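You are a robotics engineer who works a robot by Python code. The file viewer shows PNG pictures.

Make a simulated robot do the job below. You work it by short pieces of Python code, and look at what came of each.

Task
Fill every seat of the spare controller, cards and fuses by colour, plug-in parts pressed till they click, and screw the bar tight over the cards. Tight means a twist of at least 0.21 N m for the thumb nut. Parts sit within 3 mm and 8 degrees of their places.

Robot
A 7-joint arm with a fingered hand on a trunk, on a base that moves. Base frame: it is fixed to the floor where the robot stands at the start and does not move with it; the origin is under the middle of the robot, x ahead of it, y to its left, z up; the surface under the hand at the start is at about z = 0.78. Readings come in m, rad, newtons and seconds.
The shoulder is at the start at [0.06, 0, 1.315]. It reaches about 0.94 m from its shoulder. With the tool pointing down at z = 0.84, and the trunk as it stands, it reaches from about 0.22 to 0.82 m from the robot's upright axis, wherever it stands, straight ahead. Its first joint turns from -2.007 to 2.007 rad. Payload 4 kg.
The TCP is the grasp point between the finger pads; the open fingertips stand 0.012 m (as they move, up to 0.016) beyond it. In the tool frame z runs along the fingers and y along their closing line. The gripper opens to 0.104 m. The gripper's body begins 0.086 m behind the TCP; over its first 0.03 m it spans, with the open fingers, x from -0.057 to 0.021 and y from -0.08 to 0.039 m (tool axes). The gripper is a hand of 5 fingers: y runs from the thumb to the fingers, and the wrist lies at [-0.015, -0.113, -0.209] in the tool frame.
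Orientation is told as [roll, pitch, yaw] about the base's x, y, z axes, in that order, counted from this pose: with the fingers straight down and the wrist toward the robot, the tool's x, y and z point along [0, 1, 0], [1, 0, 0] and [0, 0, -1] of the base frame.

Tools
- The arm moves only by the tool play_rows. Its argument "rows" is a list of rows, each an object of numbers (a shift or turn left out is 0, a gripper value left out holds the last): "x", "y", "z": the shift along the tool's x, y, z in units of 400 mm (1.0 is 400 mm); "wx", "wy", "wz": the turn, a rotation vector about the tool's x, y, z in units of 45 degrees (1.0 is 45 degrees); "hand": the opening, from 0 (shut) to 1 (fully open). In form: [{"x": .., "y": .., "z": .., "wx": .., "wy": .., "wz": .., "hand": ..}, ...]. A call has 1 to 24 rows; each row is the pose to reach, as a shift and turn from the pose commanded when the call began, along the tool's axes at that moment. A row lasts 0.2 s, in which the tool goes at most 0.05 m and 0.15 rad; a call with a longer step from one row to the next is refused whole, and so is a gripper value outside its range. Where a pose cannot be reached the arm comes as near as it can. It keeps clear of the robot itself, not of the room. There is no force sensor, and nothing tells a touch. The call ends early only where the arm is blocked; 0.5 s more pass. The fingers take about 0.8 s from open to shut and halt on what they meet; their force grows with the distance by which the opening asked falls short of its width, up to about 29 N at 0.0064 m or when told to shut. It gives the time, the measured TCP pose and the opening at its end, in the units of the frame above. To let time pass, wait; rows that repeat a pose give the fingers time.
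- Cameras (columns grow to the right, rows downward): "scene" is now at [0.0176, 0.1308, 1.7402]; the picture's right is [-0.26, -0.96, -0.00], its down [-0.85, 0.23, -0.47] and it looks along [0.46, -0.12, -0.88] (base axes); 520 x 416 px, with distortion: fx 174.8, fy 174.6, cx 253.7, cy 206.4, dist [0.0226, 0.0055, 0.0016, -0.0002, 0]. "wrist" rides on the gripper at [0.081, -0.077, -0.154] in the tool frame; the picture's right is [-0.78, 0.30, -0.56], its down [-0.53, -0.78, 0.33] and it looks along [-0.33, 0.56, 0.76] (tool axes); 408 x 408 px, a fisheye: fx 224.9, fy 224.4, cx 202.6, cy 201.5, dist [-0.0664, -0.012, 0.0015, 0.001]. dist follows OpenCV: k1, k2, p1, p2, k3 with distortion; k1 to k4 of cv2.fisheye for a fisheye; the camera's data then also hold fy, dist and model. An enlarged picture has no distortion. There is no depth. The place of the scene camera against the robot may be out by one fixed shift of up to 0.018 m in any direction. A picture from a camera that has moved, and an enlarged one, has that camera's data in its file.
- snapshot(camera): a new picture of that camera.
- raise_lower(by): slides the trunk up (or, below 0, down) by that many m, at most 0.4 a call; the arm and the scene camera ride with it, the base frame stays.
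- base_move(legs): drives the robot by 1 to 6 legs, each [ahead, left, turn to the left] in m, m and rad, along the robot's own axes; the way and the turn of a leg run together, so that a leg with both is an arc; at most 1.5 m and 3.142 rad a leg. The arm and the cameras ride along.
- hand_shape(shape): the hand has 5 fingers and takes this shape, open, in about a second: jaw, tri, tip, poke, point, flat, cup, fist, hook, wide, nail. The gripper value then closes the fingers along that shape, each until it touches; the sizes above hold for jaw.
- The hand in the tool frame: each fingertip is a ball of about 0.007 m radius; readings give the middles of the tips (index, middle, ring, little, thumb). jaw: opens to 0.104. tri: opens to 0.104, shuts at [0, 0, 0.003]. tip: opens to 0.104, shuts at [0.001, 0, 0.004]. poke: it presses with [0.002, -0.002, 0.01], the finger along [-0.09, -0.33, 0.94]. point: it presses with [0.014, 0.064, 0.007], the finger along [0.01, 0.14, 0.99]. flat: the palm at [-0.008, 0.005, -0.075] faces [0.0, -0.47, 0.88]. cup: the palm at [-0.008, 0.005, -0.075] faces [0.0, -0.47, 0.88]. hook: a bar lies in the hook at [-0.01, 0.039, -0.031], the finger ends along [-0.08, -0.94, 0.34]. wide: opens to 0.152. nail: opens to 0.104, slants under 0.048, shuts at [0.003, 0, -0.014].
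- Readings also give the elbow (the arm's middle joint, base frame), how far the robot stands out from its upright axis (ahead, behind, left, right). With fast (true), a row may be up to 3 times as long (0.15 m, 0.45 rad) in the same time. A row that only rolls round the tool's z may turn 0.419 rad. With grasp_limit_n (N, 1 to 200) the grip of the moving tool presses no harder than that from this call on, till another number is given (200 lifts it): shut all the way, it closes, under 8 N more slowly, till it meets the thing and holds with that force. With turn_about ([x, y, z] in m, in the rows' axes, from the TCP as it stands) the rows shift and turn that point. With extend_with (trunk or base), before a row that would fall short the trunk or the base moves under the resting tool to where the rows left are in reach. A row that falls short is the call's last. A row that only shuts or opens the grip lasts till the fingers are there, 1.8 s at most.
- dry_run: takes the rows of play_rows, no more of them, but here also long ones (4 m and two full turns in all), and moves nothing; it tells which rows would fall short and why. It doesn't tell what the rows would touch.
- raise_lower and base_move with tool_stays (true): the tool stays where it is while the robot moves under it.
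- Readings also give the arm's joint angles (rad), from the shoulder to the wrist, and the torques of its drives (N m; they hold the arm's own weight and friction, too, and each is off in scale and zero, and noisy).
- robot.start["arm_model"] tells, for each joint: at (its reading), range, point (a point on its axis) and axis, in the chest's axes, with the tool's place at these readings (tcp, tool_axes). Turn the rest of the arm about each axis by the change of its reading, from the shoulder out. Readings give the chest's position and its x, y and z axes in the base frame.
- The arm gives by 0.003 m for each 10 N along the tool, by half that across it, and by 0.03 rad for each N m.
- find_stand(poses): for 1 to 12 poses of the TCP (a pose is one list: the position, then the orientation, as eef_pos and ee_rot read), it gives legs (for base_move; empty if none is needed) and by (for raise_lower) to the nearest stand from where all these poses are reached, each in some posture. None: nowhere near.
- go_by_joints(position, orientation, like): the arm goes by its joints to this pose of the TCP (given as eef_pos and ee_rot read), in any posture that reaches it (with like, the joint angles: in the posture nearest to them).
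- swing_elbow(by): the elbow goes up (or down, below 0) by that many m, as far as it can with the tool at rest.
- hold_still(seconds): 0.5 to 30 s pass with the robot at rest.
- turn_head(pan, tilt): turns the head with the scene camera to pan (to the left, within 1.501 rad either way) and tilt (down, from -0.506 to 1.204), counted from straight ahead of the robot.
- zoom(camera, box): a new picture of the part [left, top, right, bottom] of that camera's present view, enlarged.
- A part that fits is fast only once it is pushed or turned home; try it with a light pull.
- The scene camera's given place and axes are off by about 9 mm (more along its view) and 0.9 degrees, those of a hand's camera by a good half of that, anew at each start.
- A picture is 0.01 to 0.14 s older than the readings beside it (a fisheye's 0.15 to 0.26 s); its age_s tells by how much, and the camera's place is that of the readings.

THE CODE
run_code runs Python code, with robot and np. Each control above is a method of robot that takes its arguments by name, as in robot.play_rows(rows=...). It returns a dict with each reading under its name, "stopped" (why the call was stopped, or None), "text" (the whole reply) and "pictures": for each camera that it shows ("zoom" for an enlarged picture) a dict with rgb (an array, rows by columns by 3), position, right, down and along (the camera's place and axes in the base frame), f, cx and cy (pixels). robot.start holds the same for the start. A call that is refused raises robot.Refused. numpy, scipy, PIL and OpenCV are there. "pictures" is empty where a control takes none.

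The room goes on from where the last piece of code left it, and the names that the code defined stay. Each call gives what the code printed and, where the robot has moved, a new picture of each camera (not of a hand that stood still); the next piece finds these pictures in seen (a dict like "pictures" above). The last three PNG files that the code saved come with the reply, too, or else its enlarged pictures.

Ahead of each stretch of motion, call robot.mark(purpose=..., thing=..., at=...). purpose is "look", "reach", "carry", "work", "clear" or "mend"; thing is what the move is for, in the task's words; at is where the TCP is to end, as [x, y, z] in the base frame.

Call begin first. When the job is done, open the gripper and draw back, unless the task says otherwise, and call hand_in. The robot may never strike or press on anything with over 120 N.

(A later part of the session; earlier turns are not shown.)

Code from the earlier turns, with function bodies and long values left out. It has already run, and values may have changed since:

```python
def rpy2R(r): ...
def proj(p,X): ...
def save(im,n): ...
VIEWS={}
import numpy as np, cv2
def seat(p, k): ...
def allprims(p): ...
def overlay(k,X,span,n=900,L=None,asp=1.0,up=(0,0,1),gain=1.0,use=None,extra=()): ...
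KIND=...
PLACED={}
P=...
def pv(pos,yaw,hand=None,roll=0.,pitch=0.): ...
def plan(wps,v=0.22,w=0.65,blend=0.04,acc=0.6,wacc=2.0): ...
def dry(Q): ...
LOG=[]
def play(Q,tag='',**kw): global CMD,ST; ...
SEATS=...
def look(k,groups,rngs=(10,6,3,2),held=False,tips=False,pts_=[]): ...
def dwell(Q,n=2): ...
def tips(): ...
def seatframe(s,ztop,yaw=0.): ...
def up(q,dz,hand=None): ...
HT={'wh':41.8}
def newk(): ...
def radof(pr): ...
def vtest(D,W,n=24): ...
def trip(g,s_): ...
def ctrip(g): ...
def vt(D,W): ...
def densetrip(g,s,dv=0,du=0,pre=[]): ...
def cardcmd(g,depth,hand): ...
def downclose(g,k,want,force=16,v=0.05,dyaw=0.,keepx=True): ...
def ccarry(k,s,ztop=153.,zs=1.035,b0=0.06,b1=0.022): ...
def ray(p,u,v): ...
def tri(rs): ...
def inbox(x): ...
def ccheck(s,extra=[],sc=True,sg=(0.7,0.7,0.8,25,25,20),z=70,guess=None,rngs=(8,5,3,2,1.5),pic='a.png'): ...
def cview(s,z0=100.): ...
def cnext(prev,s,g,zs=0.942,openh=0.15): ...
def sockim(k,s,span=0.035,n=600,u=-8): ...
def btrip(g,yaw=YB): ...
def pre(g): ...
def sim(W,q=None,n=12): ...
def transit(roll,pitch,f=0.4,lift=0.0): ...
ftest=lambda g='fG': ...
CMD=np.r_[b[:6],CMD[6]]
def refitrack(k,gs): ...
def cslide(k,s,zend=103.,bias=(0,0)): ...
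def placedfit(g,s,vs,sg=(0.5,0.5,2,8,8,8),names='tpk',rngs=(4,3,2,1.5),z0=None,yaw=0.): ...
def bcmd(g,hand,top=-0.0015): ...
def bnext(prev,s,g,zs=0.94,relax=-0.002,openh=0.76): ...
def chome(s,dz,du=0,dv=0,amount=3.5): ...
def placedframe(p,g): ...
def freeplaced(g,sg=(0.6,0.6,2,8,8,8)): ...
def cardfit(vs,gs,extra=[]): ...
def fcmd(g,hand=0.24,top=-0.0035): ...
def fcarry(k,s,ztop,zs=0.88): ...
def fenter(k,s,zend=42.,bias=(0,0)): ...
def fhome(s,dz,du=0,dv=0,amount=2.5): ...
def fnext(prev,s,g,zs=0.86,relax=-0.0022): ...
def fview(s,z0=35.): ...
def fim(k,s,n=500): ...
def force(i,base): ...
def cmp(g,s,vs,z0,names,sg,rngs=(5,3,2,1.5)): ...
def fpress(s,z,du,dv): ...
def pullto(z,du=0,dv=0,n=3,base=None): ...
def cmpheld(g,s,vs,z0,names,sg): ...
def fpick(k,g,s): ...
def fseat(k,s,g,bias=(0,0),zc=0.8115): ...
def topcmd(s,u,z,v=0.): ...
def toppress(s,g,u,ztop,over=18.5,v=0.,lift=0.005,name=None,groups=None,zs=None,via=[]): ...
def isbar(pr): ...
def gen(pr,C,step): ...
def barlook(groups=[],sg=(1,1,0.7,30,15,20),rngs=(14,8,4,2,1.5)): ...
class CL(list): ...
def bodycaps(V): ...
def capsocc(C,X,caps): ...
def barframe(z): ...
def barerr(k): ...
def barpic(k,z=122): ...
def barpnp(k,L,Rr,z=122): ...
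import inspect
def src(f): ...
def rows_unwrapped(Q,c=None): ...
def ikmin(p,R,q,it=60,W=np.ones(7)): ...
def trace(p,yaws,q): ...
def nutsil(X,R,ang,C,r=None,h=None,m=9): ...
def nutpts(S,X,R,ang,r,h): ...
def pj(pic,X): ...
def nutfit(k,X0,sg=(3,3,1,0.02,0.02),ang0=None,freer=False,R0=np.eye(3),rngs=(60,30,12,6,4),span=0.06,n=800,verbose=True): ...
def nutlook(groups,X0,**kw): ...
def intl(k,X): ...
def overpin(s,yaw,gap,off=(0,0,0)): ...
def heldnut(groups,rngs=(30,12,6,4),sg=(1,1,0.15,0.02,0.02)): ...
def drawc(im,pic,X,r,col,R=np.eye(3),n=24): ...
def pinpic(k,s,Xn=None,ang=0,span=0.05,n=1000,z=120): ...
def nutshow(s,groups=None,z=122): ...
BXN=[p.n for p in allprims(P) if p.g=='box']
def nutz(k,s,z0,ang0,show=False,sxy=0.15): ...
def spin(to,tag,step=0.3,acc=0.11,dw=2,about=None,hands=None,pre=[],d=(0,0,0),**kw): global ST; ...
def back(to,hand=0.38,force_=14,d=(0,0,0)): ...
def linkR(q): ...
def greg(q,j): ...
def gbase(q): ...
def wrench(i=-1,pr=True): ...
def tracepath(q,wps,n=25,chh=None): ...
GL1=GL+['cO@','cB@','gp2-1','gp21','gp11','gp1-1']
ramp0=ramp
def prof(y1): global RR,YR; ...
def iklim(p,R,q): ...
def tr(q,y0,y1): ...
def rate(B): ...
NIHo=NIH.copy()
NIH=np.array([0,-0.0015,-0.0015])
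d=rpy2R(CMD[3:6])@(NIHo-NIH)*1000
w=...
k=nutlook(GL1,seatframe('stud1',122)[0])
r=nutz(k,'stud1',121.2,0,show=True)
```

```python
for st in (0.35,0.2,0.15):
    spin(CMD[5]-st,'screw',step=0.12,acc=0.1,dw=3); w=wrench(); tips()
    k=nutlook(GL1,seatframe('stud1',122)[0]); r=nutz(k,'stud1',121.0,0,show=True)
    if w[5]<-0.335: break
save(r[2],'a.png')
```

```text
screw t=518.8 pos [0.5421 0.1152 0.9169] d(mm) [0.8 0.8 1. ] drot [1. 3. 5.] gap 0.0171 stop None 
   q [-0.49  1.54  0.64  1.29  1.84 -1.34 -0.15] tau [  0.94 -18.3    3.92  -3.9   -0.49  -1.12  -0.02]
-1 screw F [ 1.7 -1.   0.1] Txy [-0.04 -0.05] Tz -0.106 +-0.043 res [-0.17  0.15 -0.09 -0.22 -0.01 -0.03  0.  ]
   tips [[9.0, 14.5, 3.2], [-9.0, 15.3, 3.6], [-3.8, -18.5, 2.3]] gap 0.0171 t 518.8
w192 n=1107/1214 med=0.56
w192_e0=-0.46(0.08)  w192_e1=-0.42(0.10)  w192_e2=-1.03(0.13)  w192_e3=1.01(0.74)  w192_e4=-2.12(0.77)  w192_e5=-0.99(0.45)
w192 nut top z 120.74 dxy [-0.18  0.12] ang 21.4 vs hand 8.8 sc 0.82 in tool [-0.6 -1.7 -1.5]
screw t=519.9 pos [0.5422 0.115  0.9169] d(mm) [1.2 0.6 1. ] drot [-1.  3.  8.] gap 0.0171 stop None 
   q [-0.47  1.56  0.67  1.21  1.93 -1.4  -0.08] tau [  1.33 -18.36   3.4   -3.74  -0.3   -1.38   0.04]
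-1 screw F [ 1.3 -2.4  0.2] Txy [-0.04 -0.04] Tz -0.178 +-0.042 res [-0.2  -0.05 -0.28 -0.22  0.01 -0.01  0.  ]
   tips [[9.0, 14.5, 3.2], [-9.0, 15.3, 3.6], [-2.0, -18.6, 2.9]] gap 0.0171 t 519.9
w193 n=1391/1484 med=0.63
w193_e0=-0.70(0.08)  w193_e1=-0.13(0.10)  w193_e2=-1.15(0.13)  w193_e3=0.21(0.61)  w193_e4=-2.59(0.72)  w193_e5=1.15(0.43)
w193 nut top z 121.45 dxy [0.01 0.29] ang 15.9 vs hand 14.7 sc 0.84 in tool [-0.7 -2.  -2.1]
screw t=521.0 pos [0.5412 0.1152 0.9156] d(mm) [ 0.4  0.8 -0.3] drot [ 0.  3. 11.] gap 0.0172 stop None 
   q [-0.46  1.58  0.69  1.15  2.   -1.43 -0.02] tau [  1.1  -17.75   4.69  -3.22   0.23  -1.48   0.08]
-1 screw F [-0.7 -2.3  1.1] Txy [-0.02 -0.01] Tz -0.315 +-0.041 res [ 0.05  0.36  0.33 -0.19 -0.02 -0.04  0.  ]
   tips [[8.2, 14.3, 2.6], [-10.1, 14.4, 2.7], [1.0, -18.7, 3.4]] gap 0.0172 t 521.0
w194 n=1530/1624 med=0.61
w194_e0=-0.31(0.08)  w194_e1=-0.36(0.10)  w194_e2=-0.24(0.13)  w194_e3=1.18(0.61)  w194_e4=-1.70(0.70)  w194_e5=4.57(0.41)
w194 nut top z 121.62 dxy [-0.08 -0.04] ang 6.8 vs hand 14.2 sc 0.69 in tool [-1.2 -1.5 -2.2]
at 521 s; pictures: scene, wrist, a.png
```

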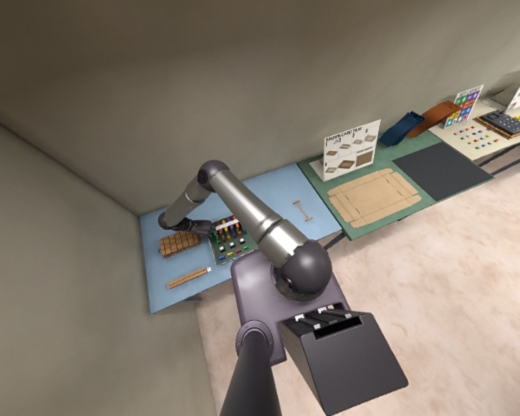

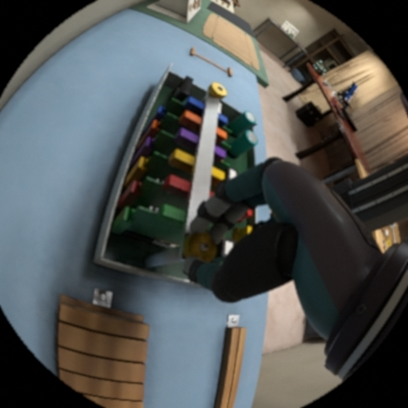

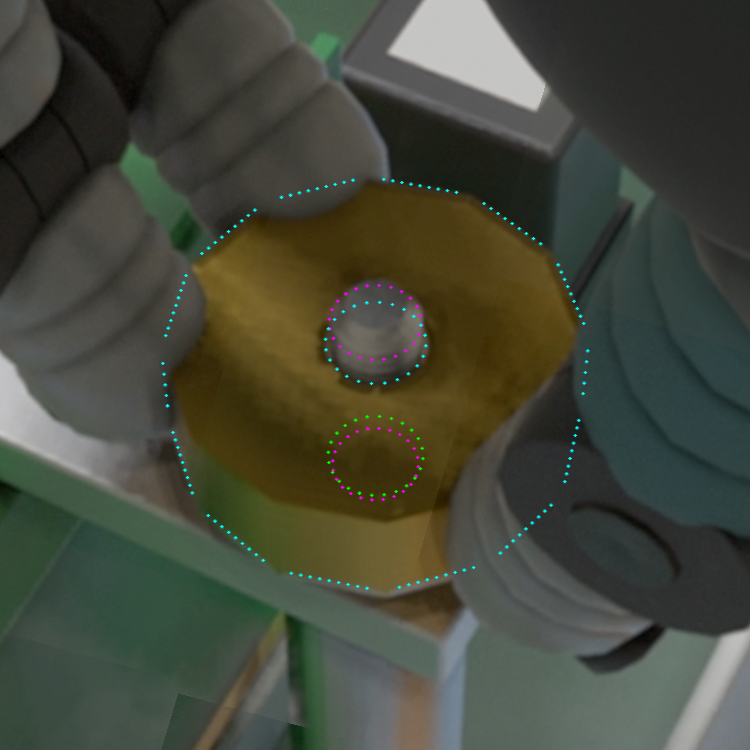

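```python
spin(CMD[5]-0.13,'screw',step=0.08,acc=0.08,dw=3); w=wrench(); tips()
k=nutlook(GL1,seatframe('stud1',122)[0]); r=nutz(k,'stud1',121.0,0,show=True); save(r[2],'a.png')
```

```text
screw t=522.1 pos [0.5411 0.1148 0.9156] d(mm) [ 0.5  0.3 -0.3] drot [-2.  4. 12.] gap 0.0171 stop None 
   q [-0.45  1.6   0.71  1.11  2.05 -1.45  0.04] tau [  0.77 -17.56   4.55  -2.4    0.37  -1.34   0.02]
-1 screw F [-1.5 -2.2  0.2] Txy [-0.   -0.04] Tz -0.250 +-0.040 res [ 0.01 -0.    0.08  0.33 -0.01  0.    0.  ]
   tips [[8.2, 14.3, 2.6], [-10.1, 14.4, 2.7], [-1.4, -18.8, 2.8]] gap 0.0171 t 522.1
w195 n=1615/1717 med=0.61
w195_e0=-0.54(0.09)  w195_e1=-0.27(0.10)  w195_e2=0.04(0.14)  w195_e3=0.48(0.60)  w195_e4=-0.82(0.67)  w195_e5=1.10(0.43)
w195 nut top z 121.37 dxy [0.05 0.07] ang 6.0 vs hand 20.9 sc 0.77 in tool [-1.2 -1.8 -2. ]
at 522 s; pictures: scene, wrist, a.png
```

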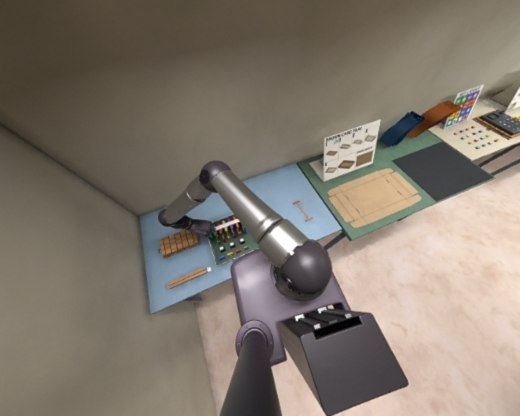

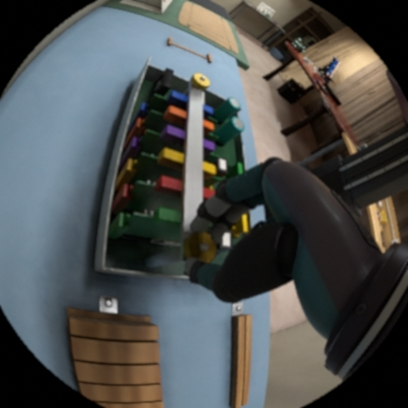

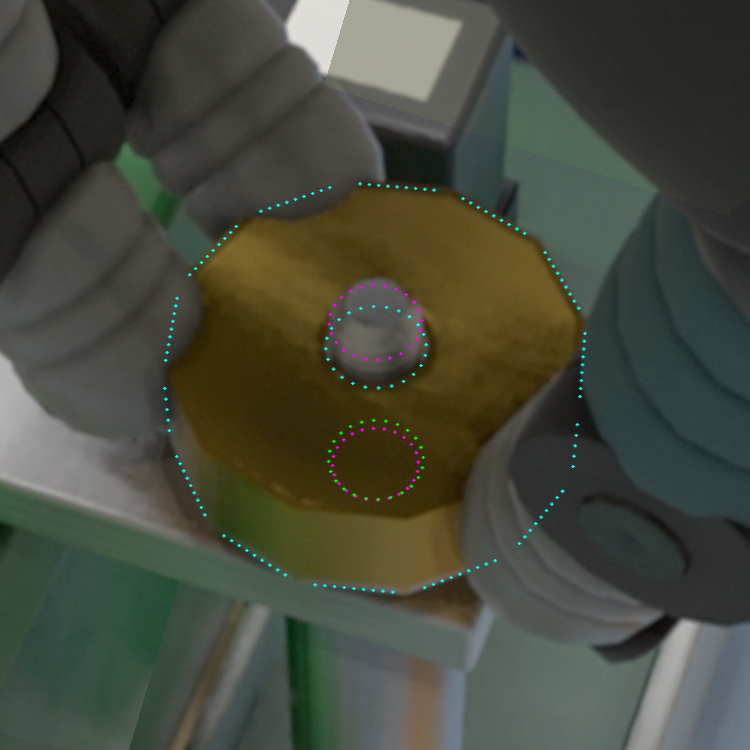

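```python
spin(CMD[5]-0.18,'screw',step=0.08,acc=0.08,dw=3,pre=[0.0,0.0],grasp_limit_n=28); w=wrench(); tips()
k=nutlook(GL1,seatframe('stud1',122)[0]); r=nutz(k,'stud1',121.0,0,show=True); save(r[2],'a.png')
```

```text
screw t=523.9 pos [0.5416 0.1158 0.9164] d(mm) [1.3 1.2 0.5] drot [-2.  2.  8.] gap 0.0157 stop None 
   q [-0.42  1.62  0.73  1.06  2.13 -1.47  0.14] tau [  1.07 -17.98   4.02  -2.48   0.23  -1.51   0.08]
-1 screw F [-1.1 -3.1  0.4] Txy [-0.02 -0.06] Tz -0.234 +-0.039 res [-0.09 -0.16 -0.11  0.41 -0.01  0.01  0.  ]
   tips [[6.9, 14.9, 4.6], [-9.7, 13.9, 3.6], [-2.6, -19.2, 2.6]] gap 0.0157 t 523.9
w196 n=1728/1806 med=0.67
w196_e0=-0.97(0.08)  w196_e1=-1.02(0.09)  w196_e2=-0.54(0.13)  w196_e3=-0.52(0.58)  w196_e4=-1.33(0.63)  w196_e5=0.11(0.41)
w196 nut top z 121.55 dxy [0.03 0.08] ang 5.0 vs hand 0.1 sc 0.92 in tool [-0.7 -1.8 -2. ]
at 524 s; pictures: scene, wrist, a.png
```

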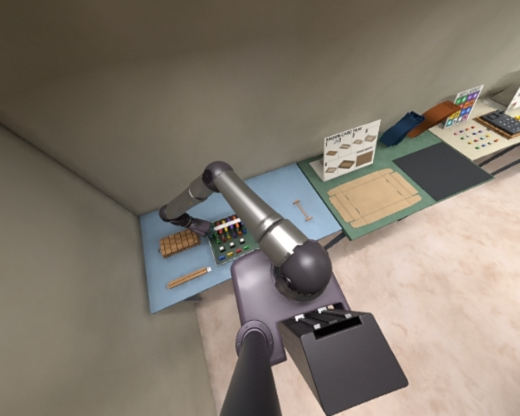

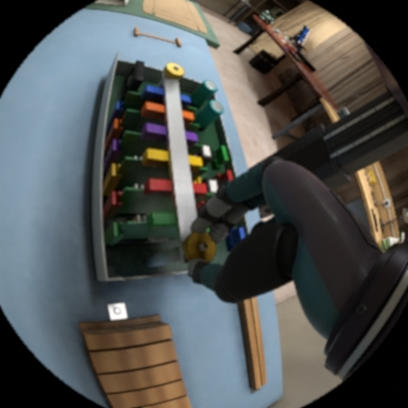

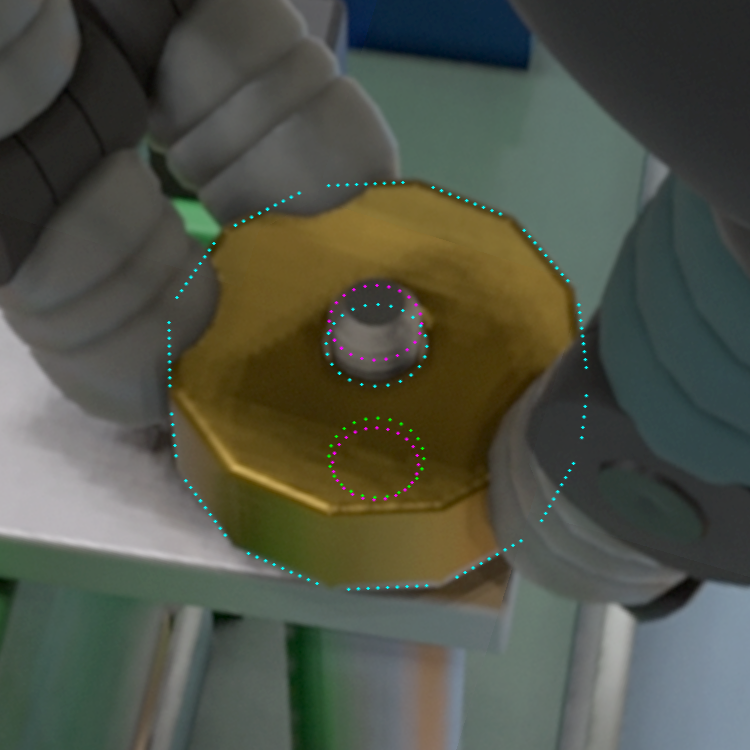

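```python
spin(CMD[5]-0.33,'screw',step=0.15,acc=0.1,dw=2); w=wrench(); tips()
k=nutlook(GL1,seatframe('stud1',122)[0]); r=nutz(k,'stud1',121.0,0,show=True); save(r[2],'a.png')
```

```text
screw t=525.3 pos [0.541  0.1156 0.9162] d(mm) [1.1 0.8 0.3] drot [ 1.  2. 15.] gap 0.0147 stop None 
   q [-0.37  1.65  0.77  1.    2.25 -1.48  0.32] tau [  1.12 -18.41   4.91  -2.47   0.37  -1.34   0.24]
-1 screw F [-1.  -2.5  1. ] Txy [-0.03 -0.08] Tz -0.388 +-0.037 res [ 0.   -0.01  0.25  0.69 -0.03  0.01  0.01]
   tips [[6.8, 13.2, 3.5], [-9.7, 13.9, 3.6], [-4.4, -19.5, 2.1]] gap 0.0147 t 525.3
w197 n=1902/1989 med=0.67
w197_e0=-1.79(0.08)  w197_e1=-0.43(0.08)  w197_e2=0.10(0.13)  w197_e3=-3.33(0.63)  w197_e4=1.64(0.64)  w197_e5=2.85(0.39)
w197 nut top z 121.56 dxy [-0.03 -0.15] ang 25.1 vs hand 9.1 sc 1.05 in tool [-0.2 -2.  -1.8]
at 525 s; pictures: scene, wrist, a.png
```

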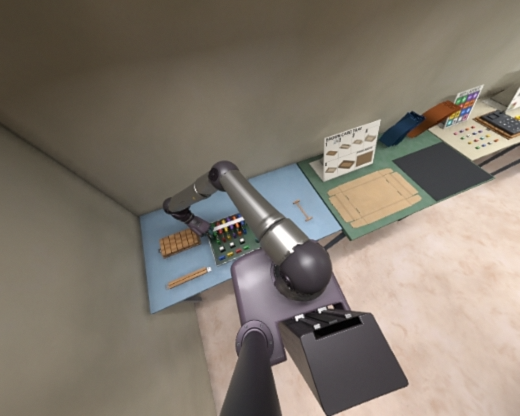

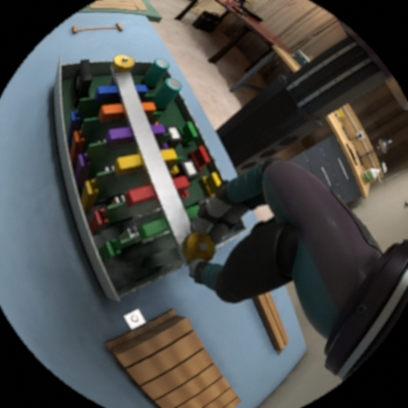

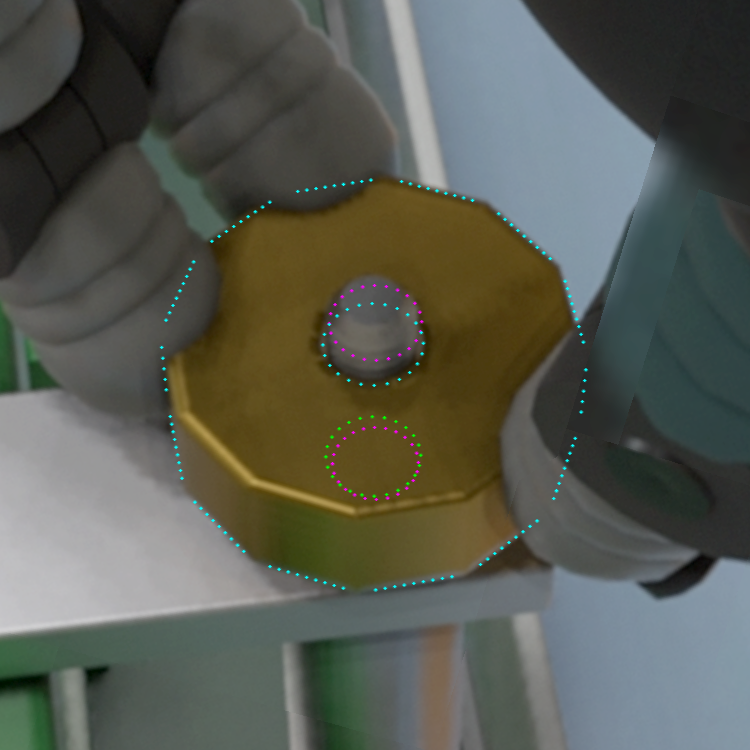

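```python
robot.mark(purpose='clear',thing='thumb nut',at=[0.50,0.10,1.04])
q=up(CMD,0,0.45); play(np.array([q]),'open',grasp_limit_n=14); tips(); wrench()
k=newk()
ptsN=[seatframe(s,118)[0]+np.array(d)*0.014 for s in ('stud0','stud1') for d in ((0,0,0),(1,0,0),(-1,0,0),(0,1,0),(0,-1,0),(0,0,-1))]
look(k,GL1+['fan@','wh@','cap1@','cap2@','bar@'],rngs=(8,5,3,2),pts_=ptsN)
r1=nutz(k,'stud1',121.2,0,show=True); r0=nutz(k,'stud0',121.2,0,show=True)
save(np.hstack([r1[2],r0[2]]),'a.png')
save(overlay(k,seatframe('stud1',60)[0]*0.6+seatframe('stud0',60)[0]*0.4,0.40,1400,gain=1.3),'b.png')
```

```text
open t=526.8 pos [0.541  0.1146 0.9165] d(mm) [ 1.1 -0.2  0.6] drot [5. 2. 2.] gap 0.0474 stop None 
   q [-0.36  1.65  0.78  1.    2.26 -1.48  0.32] tau [  0.26 -18.74   5.82  -3.11   0.16  -0.76  -0.2 ]
   tips [[7.8, 29.8, 4.0], [-9.6, 29.7, 3.6], [-0.4, -32.2, 3.2]] gap 0.0474 t 526.8
-1 open F [0.1 0.  0.2] Txy [-0.   -0.02] Tz 0.017 +-0.037 res [ 0.1   0.18  0.38  0.33 -0.02 -0.    0.  ]
w198 n=1926/2010 med=0.62
w198_e0=-1.90(0.08)  w198_e1=-0.34(0.08)  w198_e2=-0.30(0.13)  w198_e3=-0.68(0.59)  w198_e4=-0.98(0.64)  w198_e5=0.53(0.38)
w198 nut top z 121.63 dxy [ 0.01 -0.09] ang 24.8 vs hand 8.9 sc 1.47 in tool [-0.9 -2.4 -1.6]
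w198 nut top z 120.96 dxy [-0.12  0.09] ang 28.2 vs hand 12.3 sc 1.14 in tool [170.1 135.9  -1.6]
at 527 s; pictures: scene, wrist, a.png, b.png
```

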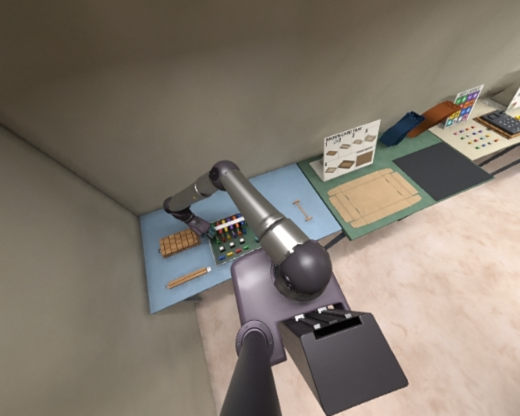

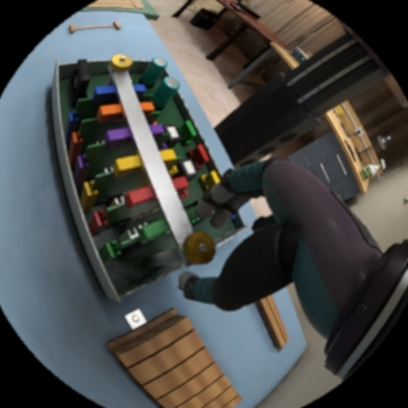

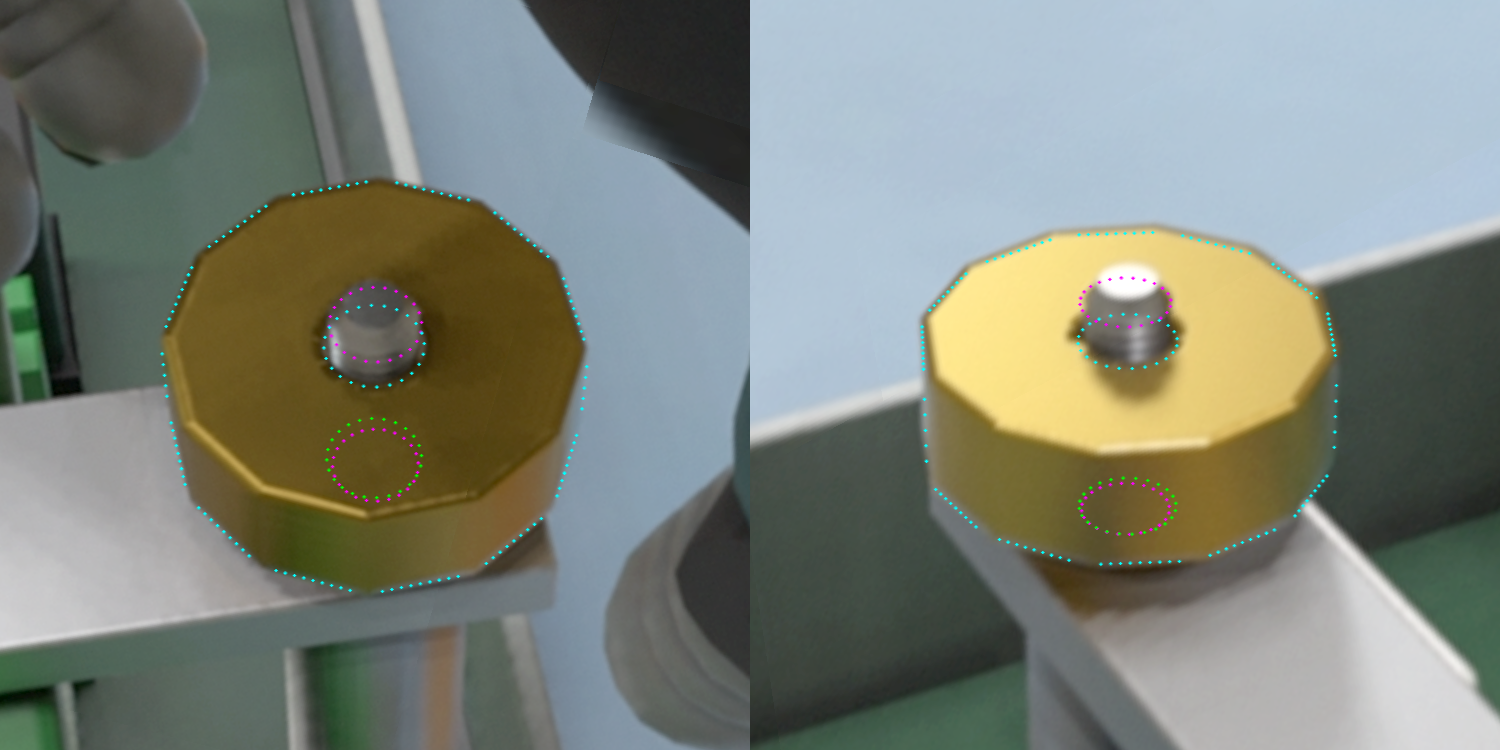

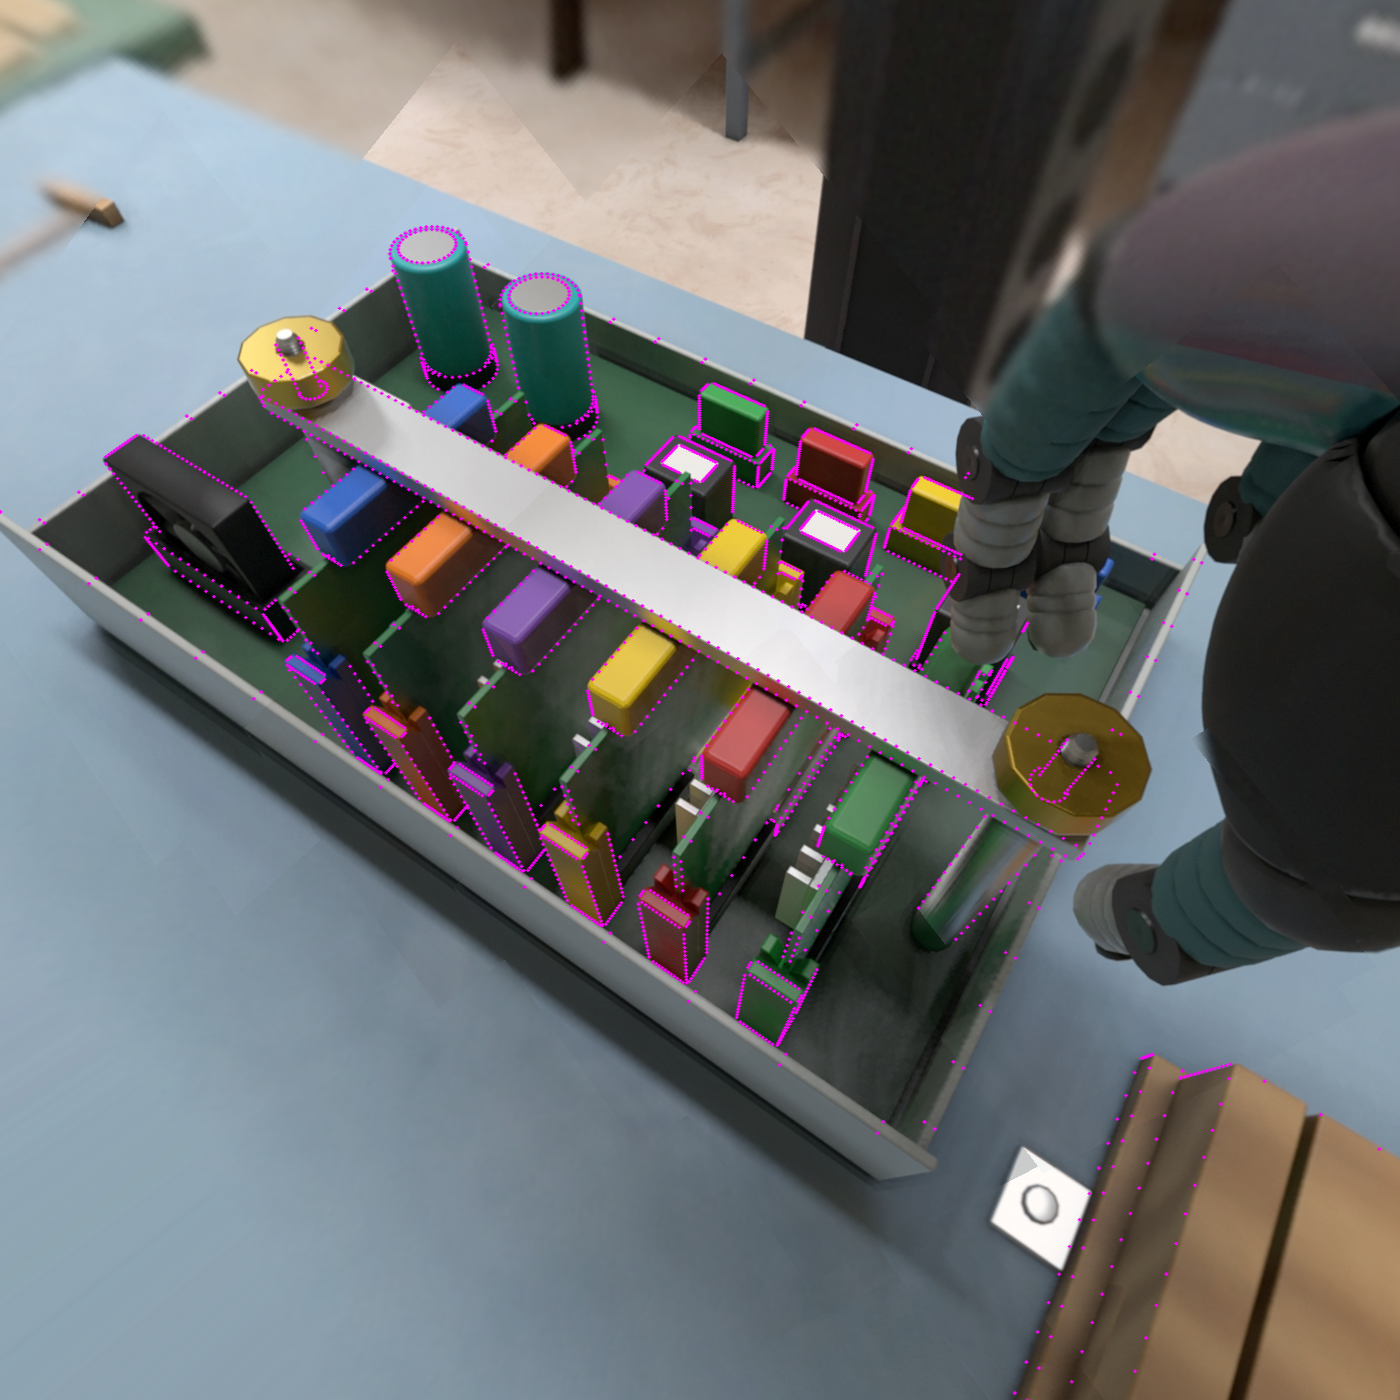

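```python
a=up(CMD,0.04); b=pv([0.50,0.10,1.04],-2.0,0.6)
Q=plan([a,b],v=0.2,w=0.6,blend=0.025); print(dry(Q)[:40])
play(dwell(Q,3),'clear')
k=newk(); PARTS=[g+'@' for g in PLACED]
look(k,BXN+PARTS,rngs=(8,5,3,2),pts_=ptsN)
save(overlay(k,seatframe('stud1',50)[0]*0.35+seatframe('stud0',50)[0]*0.65-[0.03,0,0],0.50,1500,L=[],gain=1.3),'a.png')
print({g:(round(v[0],1),round(v[1],1),round(v[2],1)) for g,v in PLACED.items()})
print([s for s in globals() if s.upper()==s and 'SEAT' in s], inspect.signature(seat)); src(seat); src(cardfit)
```

```text
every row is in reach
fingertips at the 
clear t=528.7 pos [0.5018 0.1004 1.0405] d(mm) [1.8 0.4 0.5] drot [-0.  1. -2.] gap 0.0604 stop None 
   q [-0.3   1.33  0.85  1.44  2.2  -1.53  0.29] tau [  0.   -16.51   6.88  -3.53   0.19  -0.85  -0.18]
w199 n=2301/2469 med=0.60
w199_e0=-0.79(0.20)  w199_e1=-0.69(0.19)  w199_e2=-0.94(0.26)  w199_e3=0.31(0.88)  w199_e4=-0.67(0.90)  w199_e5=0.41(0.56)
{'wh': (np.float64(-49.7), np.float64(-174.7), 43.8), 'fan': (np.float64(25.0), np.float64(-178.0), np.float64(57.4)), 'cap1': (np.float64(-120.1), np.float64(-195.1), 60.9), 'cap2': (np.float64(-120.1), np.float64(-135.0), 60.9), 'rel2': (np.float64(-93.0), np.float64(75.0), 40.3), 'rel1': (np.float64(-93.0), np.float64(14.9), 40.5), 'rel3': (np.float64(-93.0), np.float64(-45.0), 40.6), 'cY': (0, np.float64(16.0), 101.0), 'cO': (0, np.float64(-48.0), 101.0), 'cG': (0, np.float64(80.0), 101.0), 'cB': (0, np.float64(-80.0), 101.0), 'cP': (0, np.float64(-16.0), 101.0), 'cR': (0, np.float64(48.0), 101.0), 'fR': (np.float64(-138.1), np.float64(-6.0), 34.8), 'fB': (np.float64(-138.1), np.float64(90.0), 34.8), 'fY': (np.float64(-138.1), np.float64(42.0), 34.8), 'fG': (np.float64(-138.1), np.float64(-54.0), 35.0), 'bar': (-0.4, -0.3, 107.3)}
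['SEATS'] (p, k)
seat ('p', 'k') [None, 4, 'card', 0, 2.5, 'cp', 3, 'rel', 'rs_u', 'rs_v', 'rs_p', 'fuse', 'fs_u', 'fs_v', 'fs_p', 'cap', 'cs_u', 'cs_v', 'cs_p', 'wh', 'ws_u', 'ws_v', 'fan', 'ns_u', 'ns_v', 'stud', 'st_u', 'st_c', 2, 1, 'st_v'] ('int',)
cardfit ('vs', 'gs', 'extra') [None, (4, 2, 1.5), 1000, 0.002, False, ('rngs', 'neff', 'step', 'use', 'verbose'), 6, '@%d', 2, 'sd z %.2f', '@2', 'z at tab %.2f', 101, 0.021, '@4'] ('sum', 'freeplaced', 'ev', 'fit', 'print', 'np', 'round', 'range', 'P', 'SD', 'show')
at 529 s; pictures: scene, wrist, a.png
```

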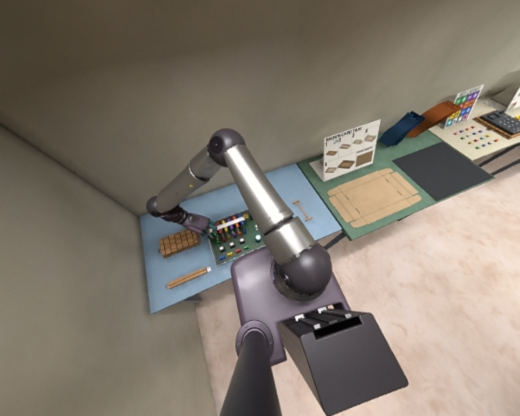

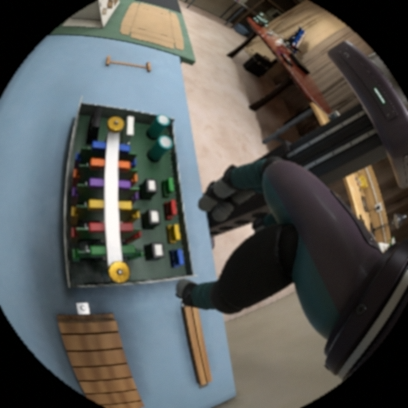

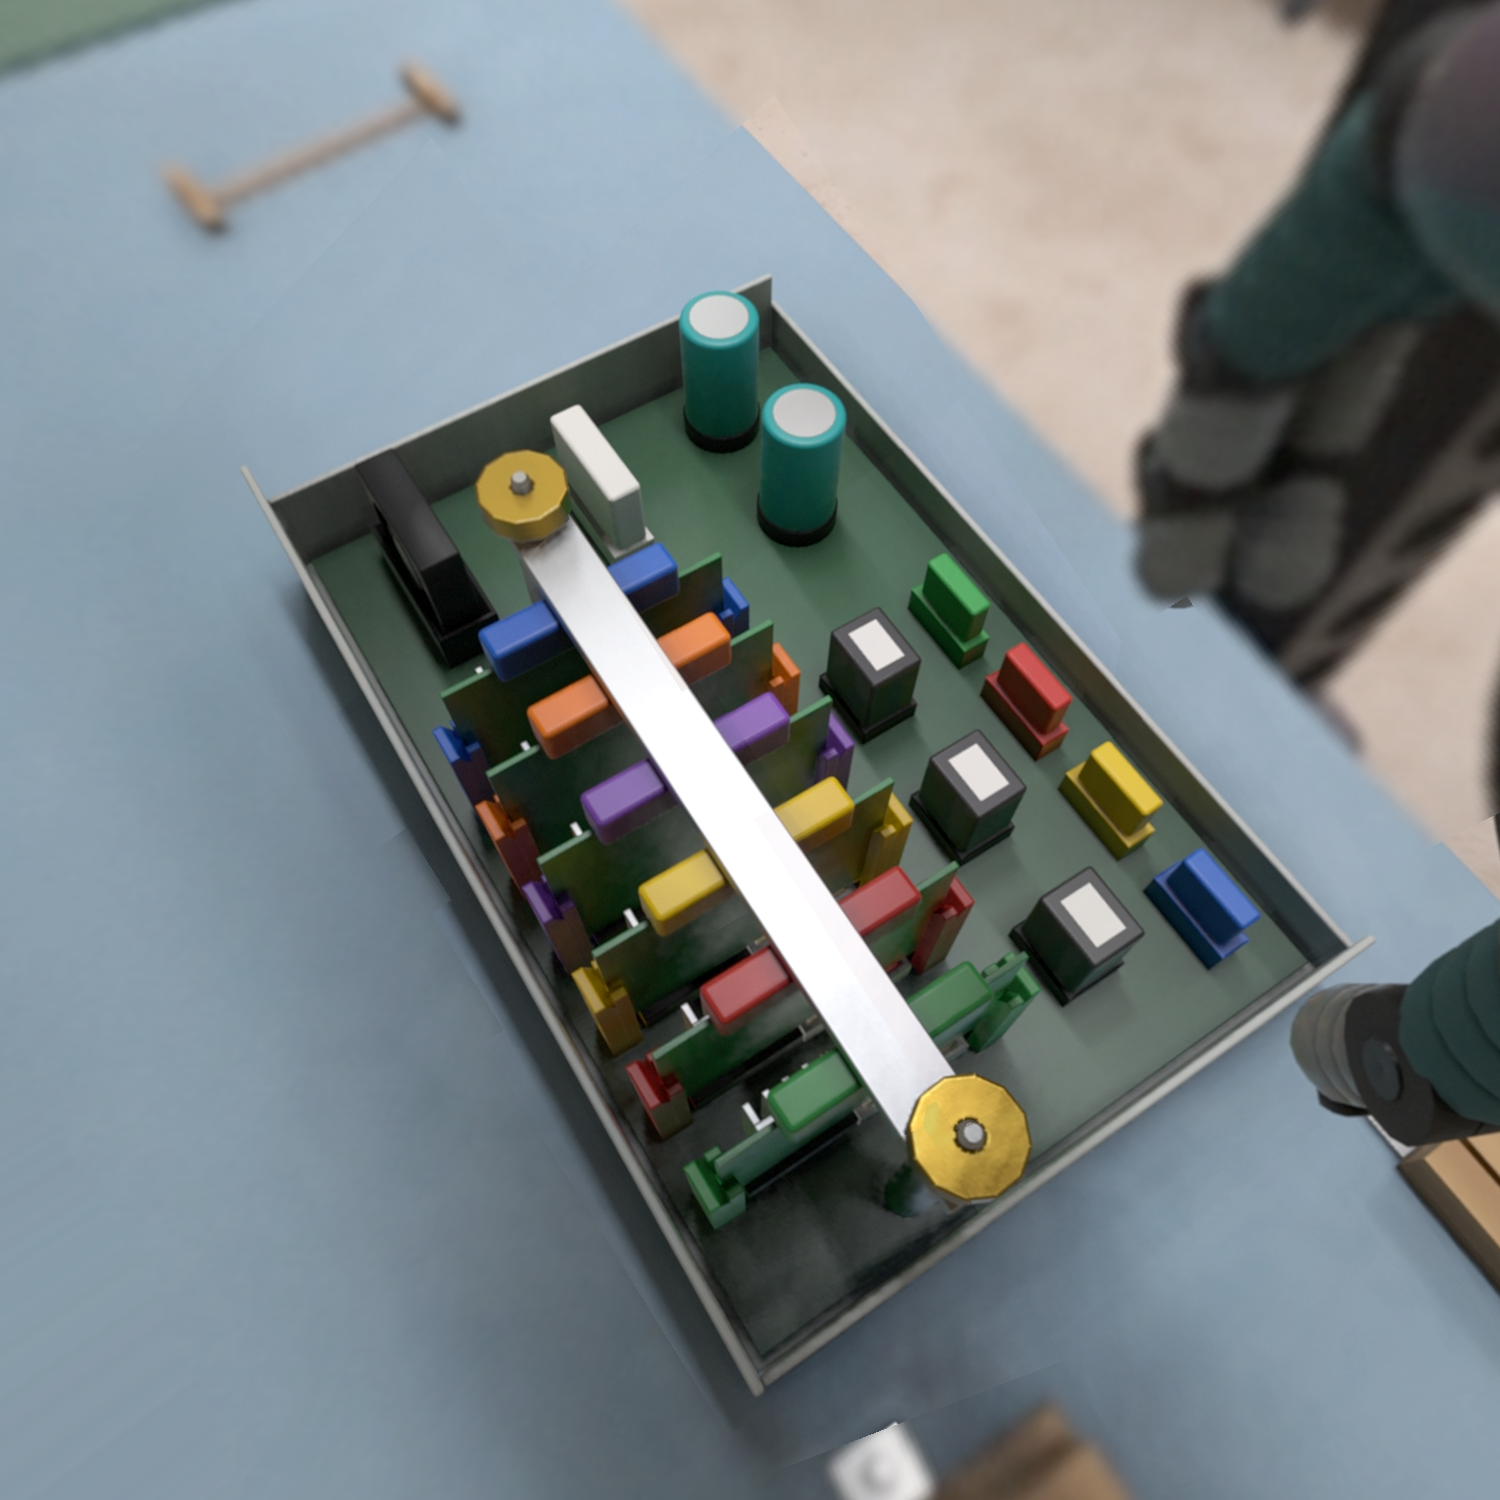

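```python
print(SEATS)
vs=['w166','w171','w175','w182','w186','w188','w198','w199']
def seatof(g):
    u,v=PLACED[g][:2]
    return min(SEATS,key=lambda s:np.hypot(seat(P,s)[0]-u,seat(P,s)[1]-v))
for g in PLACED:
    if g=='bar': continue
    try:
        print(g,seatof(g),'exp %.1f'%PLACED[g][2],end=' ')
        nm=''.join(sorted(set(p.n for p in allprims(P) if p.g==g+'@' and len(p.n)==1)))
        placedfit(g,seatof(g),vs,sg=(0.7,0.7,2,15,15,15),names=nm,z0=PLACED[g][2])
    except Exception as e: print('ERR',repr(e)[:100])
```

```text
['rs0', 'rs1', 'rs2', 'fs0', 'fs1', 'fs2', 'fs3', 'ws0', 'ns0', 'cs0', 'cs1', 'st0', 'st1', 'sp0', 'sp1', 'gp0-1', 'gp01', 'gp1-1', 'gp11', 'gp2-1', 'gp21', 'gp3-1', 'gp31', 'gp4-1', 'gp41', 'gp5-1', 'gp51', 'cw0', 'cw1', 'cw2', 'cw3', 'cw4', 'cw5']
ERR TypeError("'NoneType' object is not subscriptable")
ERR TypeError("'NoneType' object is not subscriptable")
ERR TypeError("'NoneType' object is not subscriptable")
ERR TypeError("'NoneType' object is not subscriptable")
ERR TypeError("'NoneType' object is not subscriptable")
ERR TypeError("'NoneType' object is not subscriptable")
ERR TypeError("'NoneType' object is not subscriptable")
ERR TypeError("'NoneType' object is not subscriptable")
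ERR TypeError("'NoneType' object is not subscriptable")
ERR TypeError("'NoneType' object is not subscriptable")
ERR TypeError("'NoneType' object is not subscriptable")
ERR TypeError("'NoneType' object is not subscriptable")
ERR TypeError("'NoneType' object is not subscriptable")
ERR TypeError("'NoneType' object is not subscriptable")
ERR TypeError("'NoneType' object is not subscriptable")
ERR TypeError("'NoneType' object is not subscriptable")
ERR TypeError("'NoneType' object is not subscriptable")
at 529 s; pictures: none, as the robot has not moved
```

```python
SN=['card%d'%i for i in range(6)]+['rel%d'%i for i in range(3)]+['fuse%d'%i for i in range(4)]+['cap0','cap1','wh','fan']
def seatof(g):
    u,v=PLACED[g][:2]
    return min(SN,key=lambda s:np.hypot(seat(P,s)[0]-u,seat(P,s)[1]-v))
for g in list(PLACED):
    if g=='bar': continue
    try:
        print(g,seatof(g),'exp %.1f'%PLACED[g][2],end=' ')
        nm=''.join(sorted(set(p.n for p in allprims(P) if p.g==g+'@' and len(p.n)==1)))
        placedfit(g,seatof(g),vs,sg=(0.7,0.7,2,15,15,15),names=nm,z0=PLACED[g][2])
    except Exception as e: print('ERR',repr(e)[:100])
```

```text
wh wh exp 43.8 ERR ValueError('need at least one array to concatenate')
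fan fan exp 57.4 ERR ValueError('need at least one array to concatenate')
cap1 cap0 exp 60.9 ERR ValueError('need at least one array to concatenate')
cap2 cap1 exp 60.9 ERR ValueError('need at least one array to concatenate')
rel2 rel2 exp 40.3 ERR ValueError('need at least one array to concatenate')
rel1 rel1 exp 40.5 ERR ValueError('need at least one array to concatenate')
rel3 rel0 exp 40.6 ERR ValueError('need at least one array to concatenate')
cY card2 exp 101.0 ERR ValueError('need at least one array to concatenate')
cO card4 exp 101.0 ERR ValueError('need at least one array to concatenate')
cG card0 exp 101.0 ERR ValueError('need at least one array to concatenate')
cB card5 exp 101.0 ERR ValueError('need at least one array to concatenate')
cP card3 exp 101.0 ERR ValueError('need at least one array to concatenate')
cR card1 exp 101.0 ERR ValueError('need at least one array to concatenate')
fR fuse1 exp 34.8 ERR ValueError('need at least one array to concatenate')
fB fuse3 exp 34.8 ERR ValueError('need at least one array to concatenate')
fY fuse2 exp 34.8 ERR ValueError('need at least one array to concatenate')
fG fuse0 exp 35.0 ERR ValueError('need at least one array to concatenate')
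at 529 s; pictures: none, as the robot has not moved
```

```python
for g in ('wh','fan','cap1','rel1','cY','fR'):
    print(g,[p.n for p in allprims(P) if p.g==g+'@'],[p.n for p in allprims(P) if p.g==g], HT.get(KIND[g]))
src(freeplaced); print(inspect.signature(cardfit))
```

```text
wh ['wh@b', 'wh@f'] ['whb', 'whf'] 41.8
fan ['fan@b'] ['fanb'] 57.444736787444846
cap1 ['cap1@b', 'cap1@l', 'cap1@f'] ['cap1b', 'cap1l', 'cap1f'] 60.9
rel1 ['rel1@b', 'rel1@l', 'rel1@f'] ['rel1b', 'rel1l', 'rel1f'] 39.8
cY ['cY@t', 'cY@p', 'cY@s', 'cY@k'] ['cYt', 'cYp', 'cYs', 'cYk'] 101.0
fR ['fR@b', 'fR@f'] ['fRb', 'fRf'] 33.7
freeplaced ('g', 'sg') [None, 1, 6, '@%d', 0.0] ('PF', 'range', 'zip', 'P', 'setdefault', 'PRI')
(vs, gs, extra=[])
at 529 s; pictures: none, as the robot has not moved
```

```python
NM={'wh':'b','fan':'b','cap':'bl','rel':'bl','card':'tp','fuse':'b'}
for g in list(PLACED):
    if g=='bar': continue
    try:
        print(seatof(g),'exp %.1f'%PLACED[g][2],end=' ')
        placedfit(g,seatof(g),vs,sg=(0.7,0.7,2,15,15,15),names=NM.get(KIND[g],'b'),z0=PLACED[g][2])
    except Exception as e: print('ERR',repr(e)[:100])
```

```text
wh exp 43.8 wh ['w166', 'w171', 'w175', 'w182', 'w186', 'w188', 'w198', 'w199'] u -0.22 v -0.38 z 44.64(0.09) rot 1 -2 3  z at tab 44.59
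fan exp 57.4 fan ['w166', 'w171', 'w175', 'w182', 'w186', 'w188', 'w198', 'w199'] u 0.42 v 0.39 z 57.59(0.12) rot 3 3 -1  z at tab 57.66
cap0 exp 60.9 cap1 ['w166', 'w171', 'w175', 'w182', 'w186', 'w188', 'w198', 'w199'] u -0.04 v -0.06 z 60.87(0.06) rot 1 -9 -0  z at tab 60.68
cap1 exp 60.9 cap2 ['w166', 'w171', 'w175', 'w182', 'w186', 'w188', 'w198', 'w199'] u -0.65 v 0.50 z 61.33(0.06) rot -7 -12 0  z at tab 61.07
rel2 exp 40.3 rel2 ['w166', 'w171', 'w175', 'w182', 'w186', 'w188', 'w198', 'w199'] u -0.08 v 0.07 z 40.77(0.12) rot -1 -7 3  z at tab 40.62
rel1 exp 40.5 rel1 ['w166', 'w171', 'w175', 'w182', 'w186', 'w188', 'w198', 'w199'] u 0.05 v 0.08 z 40.91(0.06) rot 4 -3 3  z at tab 40.84
rel0 exp 40.6 rel3 ['w166', 'w171', 'w175', 'w182', 'w186', 'w188', 'w198', 'w199'] u 0.00 v -0.01 z 40.80(0.06) rot 4 -3 -11  z at tab 40.74
card2 exp 101.0 cY ['w166', 'w171', 'w175', 'w182', 'w186', 'w188', 'w198', 'w199'] u -0.05 v 0.50 z 100.87(0.06) rot -5 1 -5  z at tab 100.88
card4 exp 101.0 cO ['w166', 'w171', 'w175', 'w182', 'w186', 'w188', 'w198', 'w199'] u -0.05 v -0.56 z 100.80(0.06) rot 6 1 3  z at tab 100.82
card0 exp 101.0 cG ['w166', 'w171', 'w175', 'w182', 'w186', 'w188', 'w198', 'w199'] u -0.07 v -0.26 z 100.91(0.08) rot 3 2 10  z at tab 100.95
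card5 exp 101.0 cB ['w166', 'w171', 'w175', 'w182', 'w186', 'w188', 'w198', 'w199'] u 0.07 v 0.28 z 100.69(0.05) rot -5 1 -7  z at tab 100.71
card3 exp 101.0 cP ['w166', 'w171', 'w175', 'w182', 'w186', 'w188', 'w198', 'w199'] u 0.04 v 0.09 z 100.78(0.07) rot -1 3 -3  z at tab 100.84
card1 exp 101.0 cR ['w166', 'w171', 'w175', 'w182', 'w186', 'w188', 'w198', 'w199'] u 0.04 v 0.45 z 100.87(0.06) rot -6 3 6  z at tab 100.92
fuse1 exp 34.8 fR ['w166', 'w171', 'w175', 'w182', 'w186', 'w188', 'w198', 'w199'] u -0.34 v -0.11 z 34.58(0.10) rot 6 -43 -4  z at tab 33.67
fuse3 exp 34.8 fB ['w166', 'w171', 'w175', 'w182', 'w186', 'w188', 'w198', 'w199'] u -0.33 v -0.32 z 34.60(0.18) rot -7 -42 2  z at tab 33.72
fuse2 exp 34.8 fY ['w166', 'w171', 'w175', 'w182', 'w186', 'w188', 'w198', 'w199'] u -0.32 v 0.11 z 34.65(0.13) rot 2 -47 -4  z at tab 33.66
fuse0 exp 35.0 fG ['w166', 'w171', 'w175', 'w182', 'w186', 'w188', 'w198', 'w199'] u -0.18 v 0.29 z 34.76(0.10) rot 9 -31 -4  z at tab 34.12
at 529 s; pictures: none, as the robot has not moved
```

```python
ws=seatframe('wh',44)[0]
for i,L in enumerate(LOG):
    if np.linalg.norm(L[1][:2]-ws[:2])<0.02: 
        w=wrench(i,False); print(i,L[0],L[2]['time'],'cmd z %.1f'%(L[1][2]*1000-796.2),'z %.1f'%(L[2]['eef_pos'][2]*1000-796.2),'Fz %.1f'%w[2],'gap',L[2]['finger_gap'])
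out=[]
for kk,V in VIEWS.items():
    if V['cam']!='wrist' or 'T' not in V or 'wh' not in V.get('placed',()): continue
    d=np.linalg.norm(V['C']-ws) if 'C' in V else 0
    cov=0
    for t in V['tiles']:
        pic=t if isinstance(t,dict) else None
        if pic is None: continue
        try:
            u=proj(pic,ws[None])[0]; h,w_=pic['rgb'].shape[:2]
            if 0<u[0]<w_ and 0<u[1]<h and np.dot(ws-pic['position'],pic['along'])>0: cov=1
        except Exception as e: pass
    if cov: out.append((kk,V['st']['time'],round(float(d),2)))
print(out)
```

```text
9 carry 16.9 cmd z 50.2 z 50.3 Fz 0.7 gap 0.0067
10 enter 18.1 cmd z 36.6 z 40.0 Fz -8.0 gap 0.0068
11 centre 19.0 cmd z 36.6 z 39.9 Fz -7.8 gap 0.0064
12 press 20.1 cmd z 33.6 z 38.8 Fz -10.9 gap 0.0066
13 loosen 22.7 cmd z 38.6 z 38.3 Fz 0.1 gap 0.0173
14 regrip 24.1 cmd z 38.6 z 37.9 Fz 1.3 gap 0.01
15 press7 25.4 cmd z 31.6 z 35.7 Fz -9.9 gap 0.0101
16 press12 26.5 cmd z 26.6 z 31.6 Fz -10.7 gap 0.0105
17 press15 27.4 cmd z 23.6 z 30.5 Fz -14.6 gap 0.0106
18 pull 28.8 cmd z 33.1 z 31.3 Fz 8.7 gap 0.0101
19 open 31.1 cmd z 32.1 z 31.6 Fz -0.2 gap 0.0292
182 press 346.3 cmd z 39.8 z 51.9 Fz -32.3 gap 0.0
183 press 347.0 cmd z 36.6 z 51.7 Fz -36.9 gap 0.0
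[('w27', 55.5, 0.23), ('w28', 56.9, 0.22), ('w29', 58.1, 0.22), ('w30', 59.4, 0.22), ('w31', 60.7, 0.22), ('w34', 73.1, 0.25), ('w35', 73.9, 0.25), ('w36', 74.8, 0.25), ('w37', 76.5, 0.25), ('w38', 78.9, 0.24), ('w39', 80.3, 0.24), ('w40', 81.4, 0.24), ('w41', 82.1, 0.24), ('w42', 83.6, 0.24), ('w43', 86.1, 0.24), ('w44', 87.2, 0.24), ('w84', 198.7, 0.42), ('w85', 202.3, 0.39), ('w86', 203.4, 0.39), ('w87', 204.9, 0.39), ('w90', 214.5, 0.31), ('w95', 229.3, 0.35), ('w96', 232.6, 0.31), ('w97', 233.8, 0.31), ('w98', 235.4, 0.31), ('w101', 245.4, 0.4), ('w102', 248.8, 0.36), ('w103', 250.0, 0.36), ('w104', 253.2, 0.41), ('w107', 260.0, 0.33), ('w109', 263.2, 0.32), ('w110', 264.3, 0.33), ('w111', 265.2, 0.33), ('w114', 273.5, 0.41), ('w115', 274.9, 0.4), ('w116', 276.8, 0.39), ('w117', 278.0, 0.4), ('w118', 279.1, 0.4), ('w119', 279.1, 0.4), ('w120', 280.3, 0.4), ('w121', 282.8, 0.39), ('w122', 284.2, 0.39), ('w123', 287.3, 0.4), ('w124', 288.4, 0.4), ('w125', 290.9, 0.4), ('w126', 292.0, 0.4), ('w127', 293.1, 0.4), ('w128', 296.6, 0.4), ('w129', 297.7, 0.4), ('w131', 303.9, 0.66), ('w132', 306.8, 0.37), ('w137', 319.7, 0.3), ('w139', 323.7, 0.29), ('w141', 325.9, 0.32), ('w143', 333.0, 0.35), ('w144', 334.3, 0.35), ('w145', 336.2, 0.37), ('w146', 338.3, 0.3), ('w148', 340.0, 0.28), ('w149', 341.9, 0.32), ('w150', 346.3, 0.19), ('w151', 347.0, 0.19), ('w152', 350.0, 0.23), ('w153', 350.0, 0.23), ('w158', 364.8, 0.35), ('w159', 366.3, 0.35), ('w160', 367.8, 0.34), ('w161', 371.4, 0.36), ('w162', 375.9, 0.29), ('w163', 377.5, 0.29), ('w164', 381.2, 0.25), ('w165', 382.7, 0.25), ('w166', 382.7, 0.25), ('w167', 384.2, 0.25), ('w168', 385.3, 0.24), ('w169', 386.4, 0.24), ('w170', 387.5, 0.24), ('w171', 390.2, 0.27), ('w172', 393.3, 0.26), ('w173', 404.5, 0.26), ('w174', 415.7,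 0.26), ('w175', 426.8, 0.26), ('w176', 433.2, 0.24), ('w177', 443.2, 0.29), ('w178', 444.5, 0.29), ('w179', 446.1, 0.29), ('w180', 452.5, 0.44), ('w181', 454.3, 0.44), ('w185', 464.4, 0.42), ('w186', 467.6, 0.39), ('w191', 517.3, 0.45), ('w192', 518.8, 0.44), ('w193', 519.9, 0.44), ('w194', 521.0, 0.43), ('w195', 522.1, 0.42), ('w196', 523.9, 0.41), ('w197', 525.3, 0.38), ('w198', 526.8, 0.38), ('w199', 528.7, 0.47)]
at 529 s; pictures: none, as the robot has not moved
```

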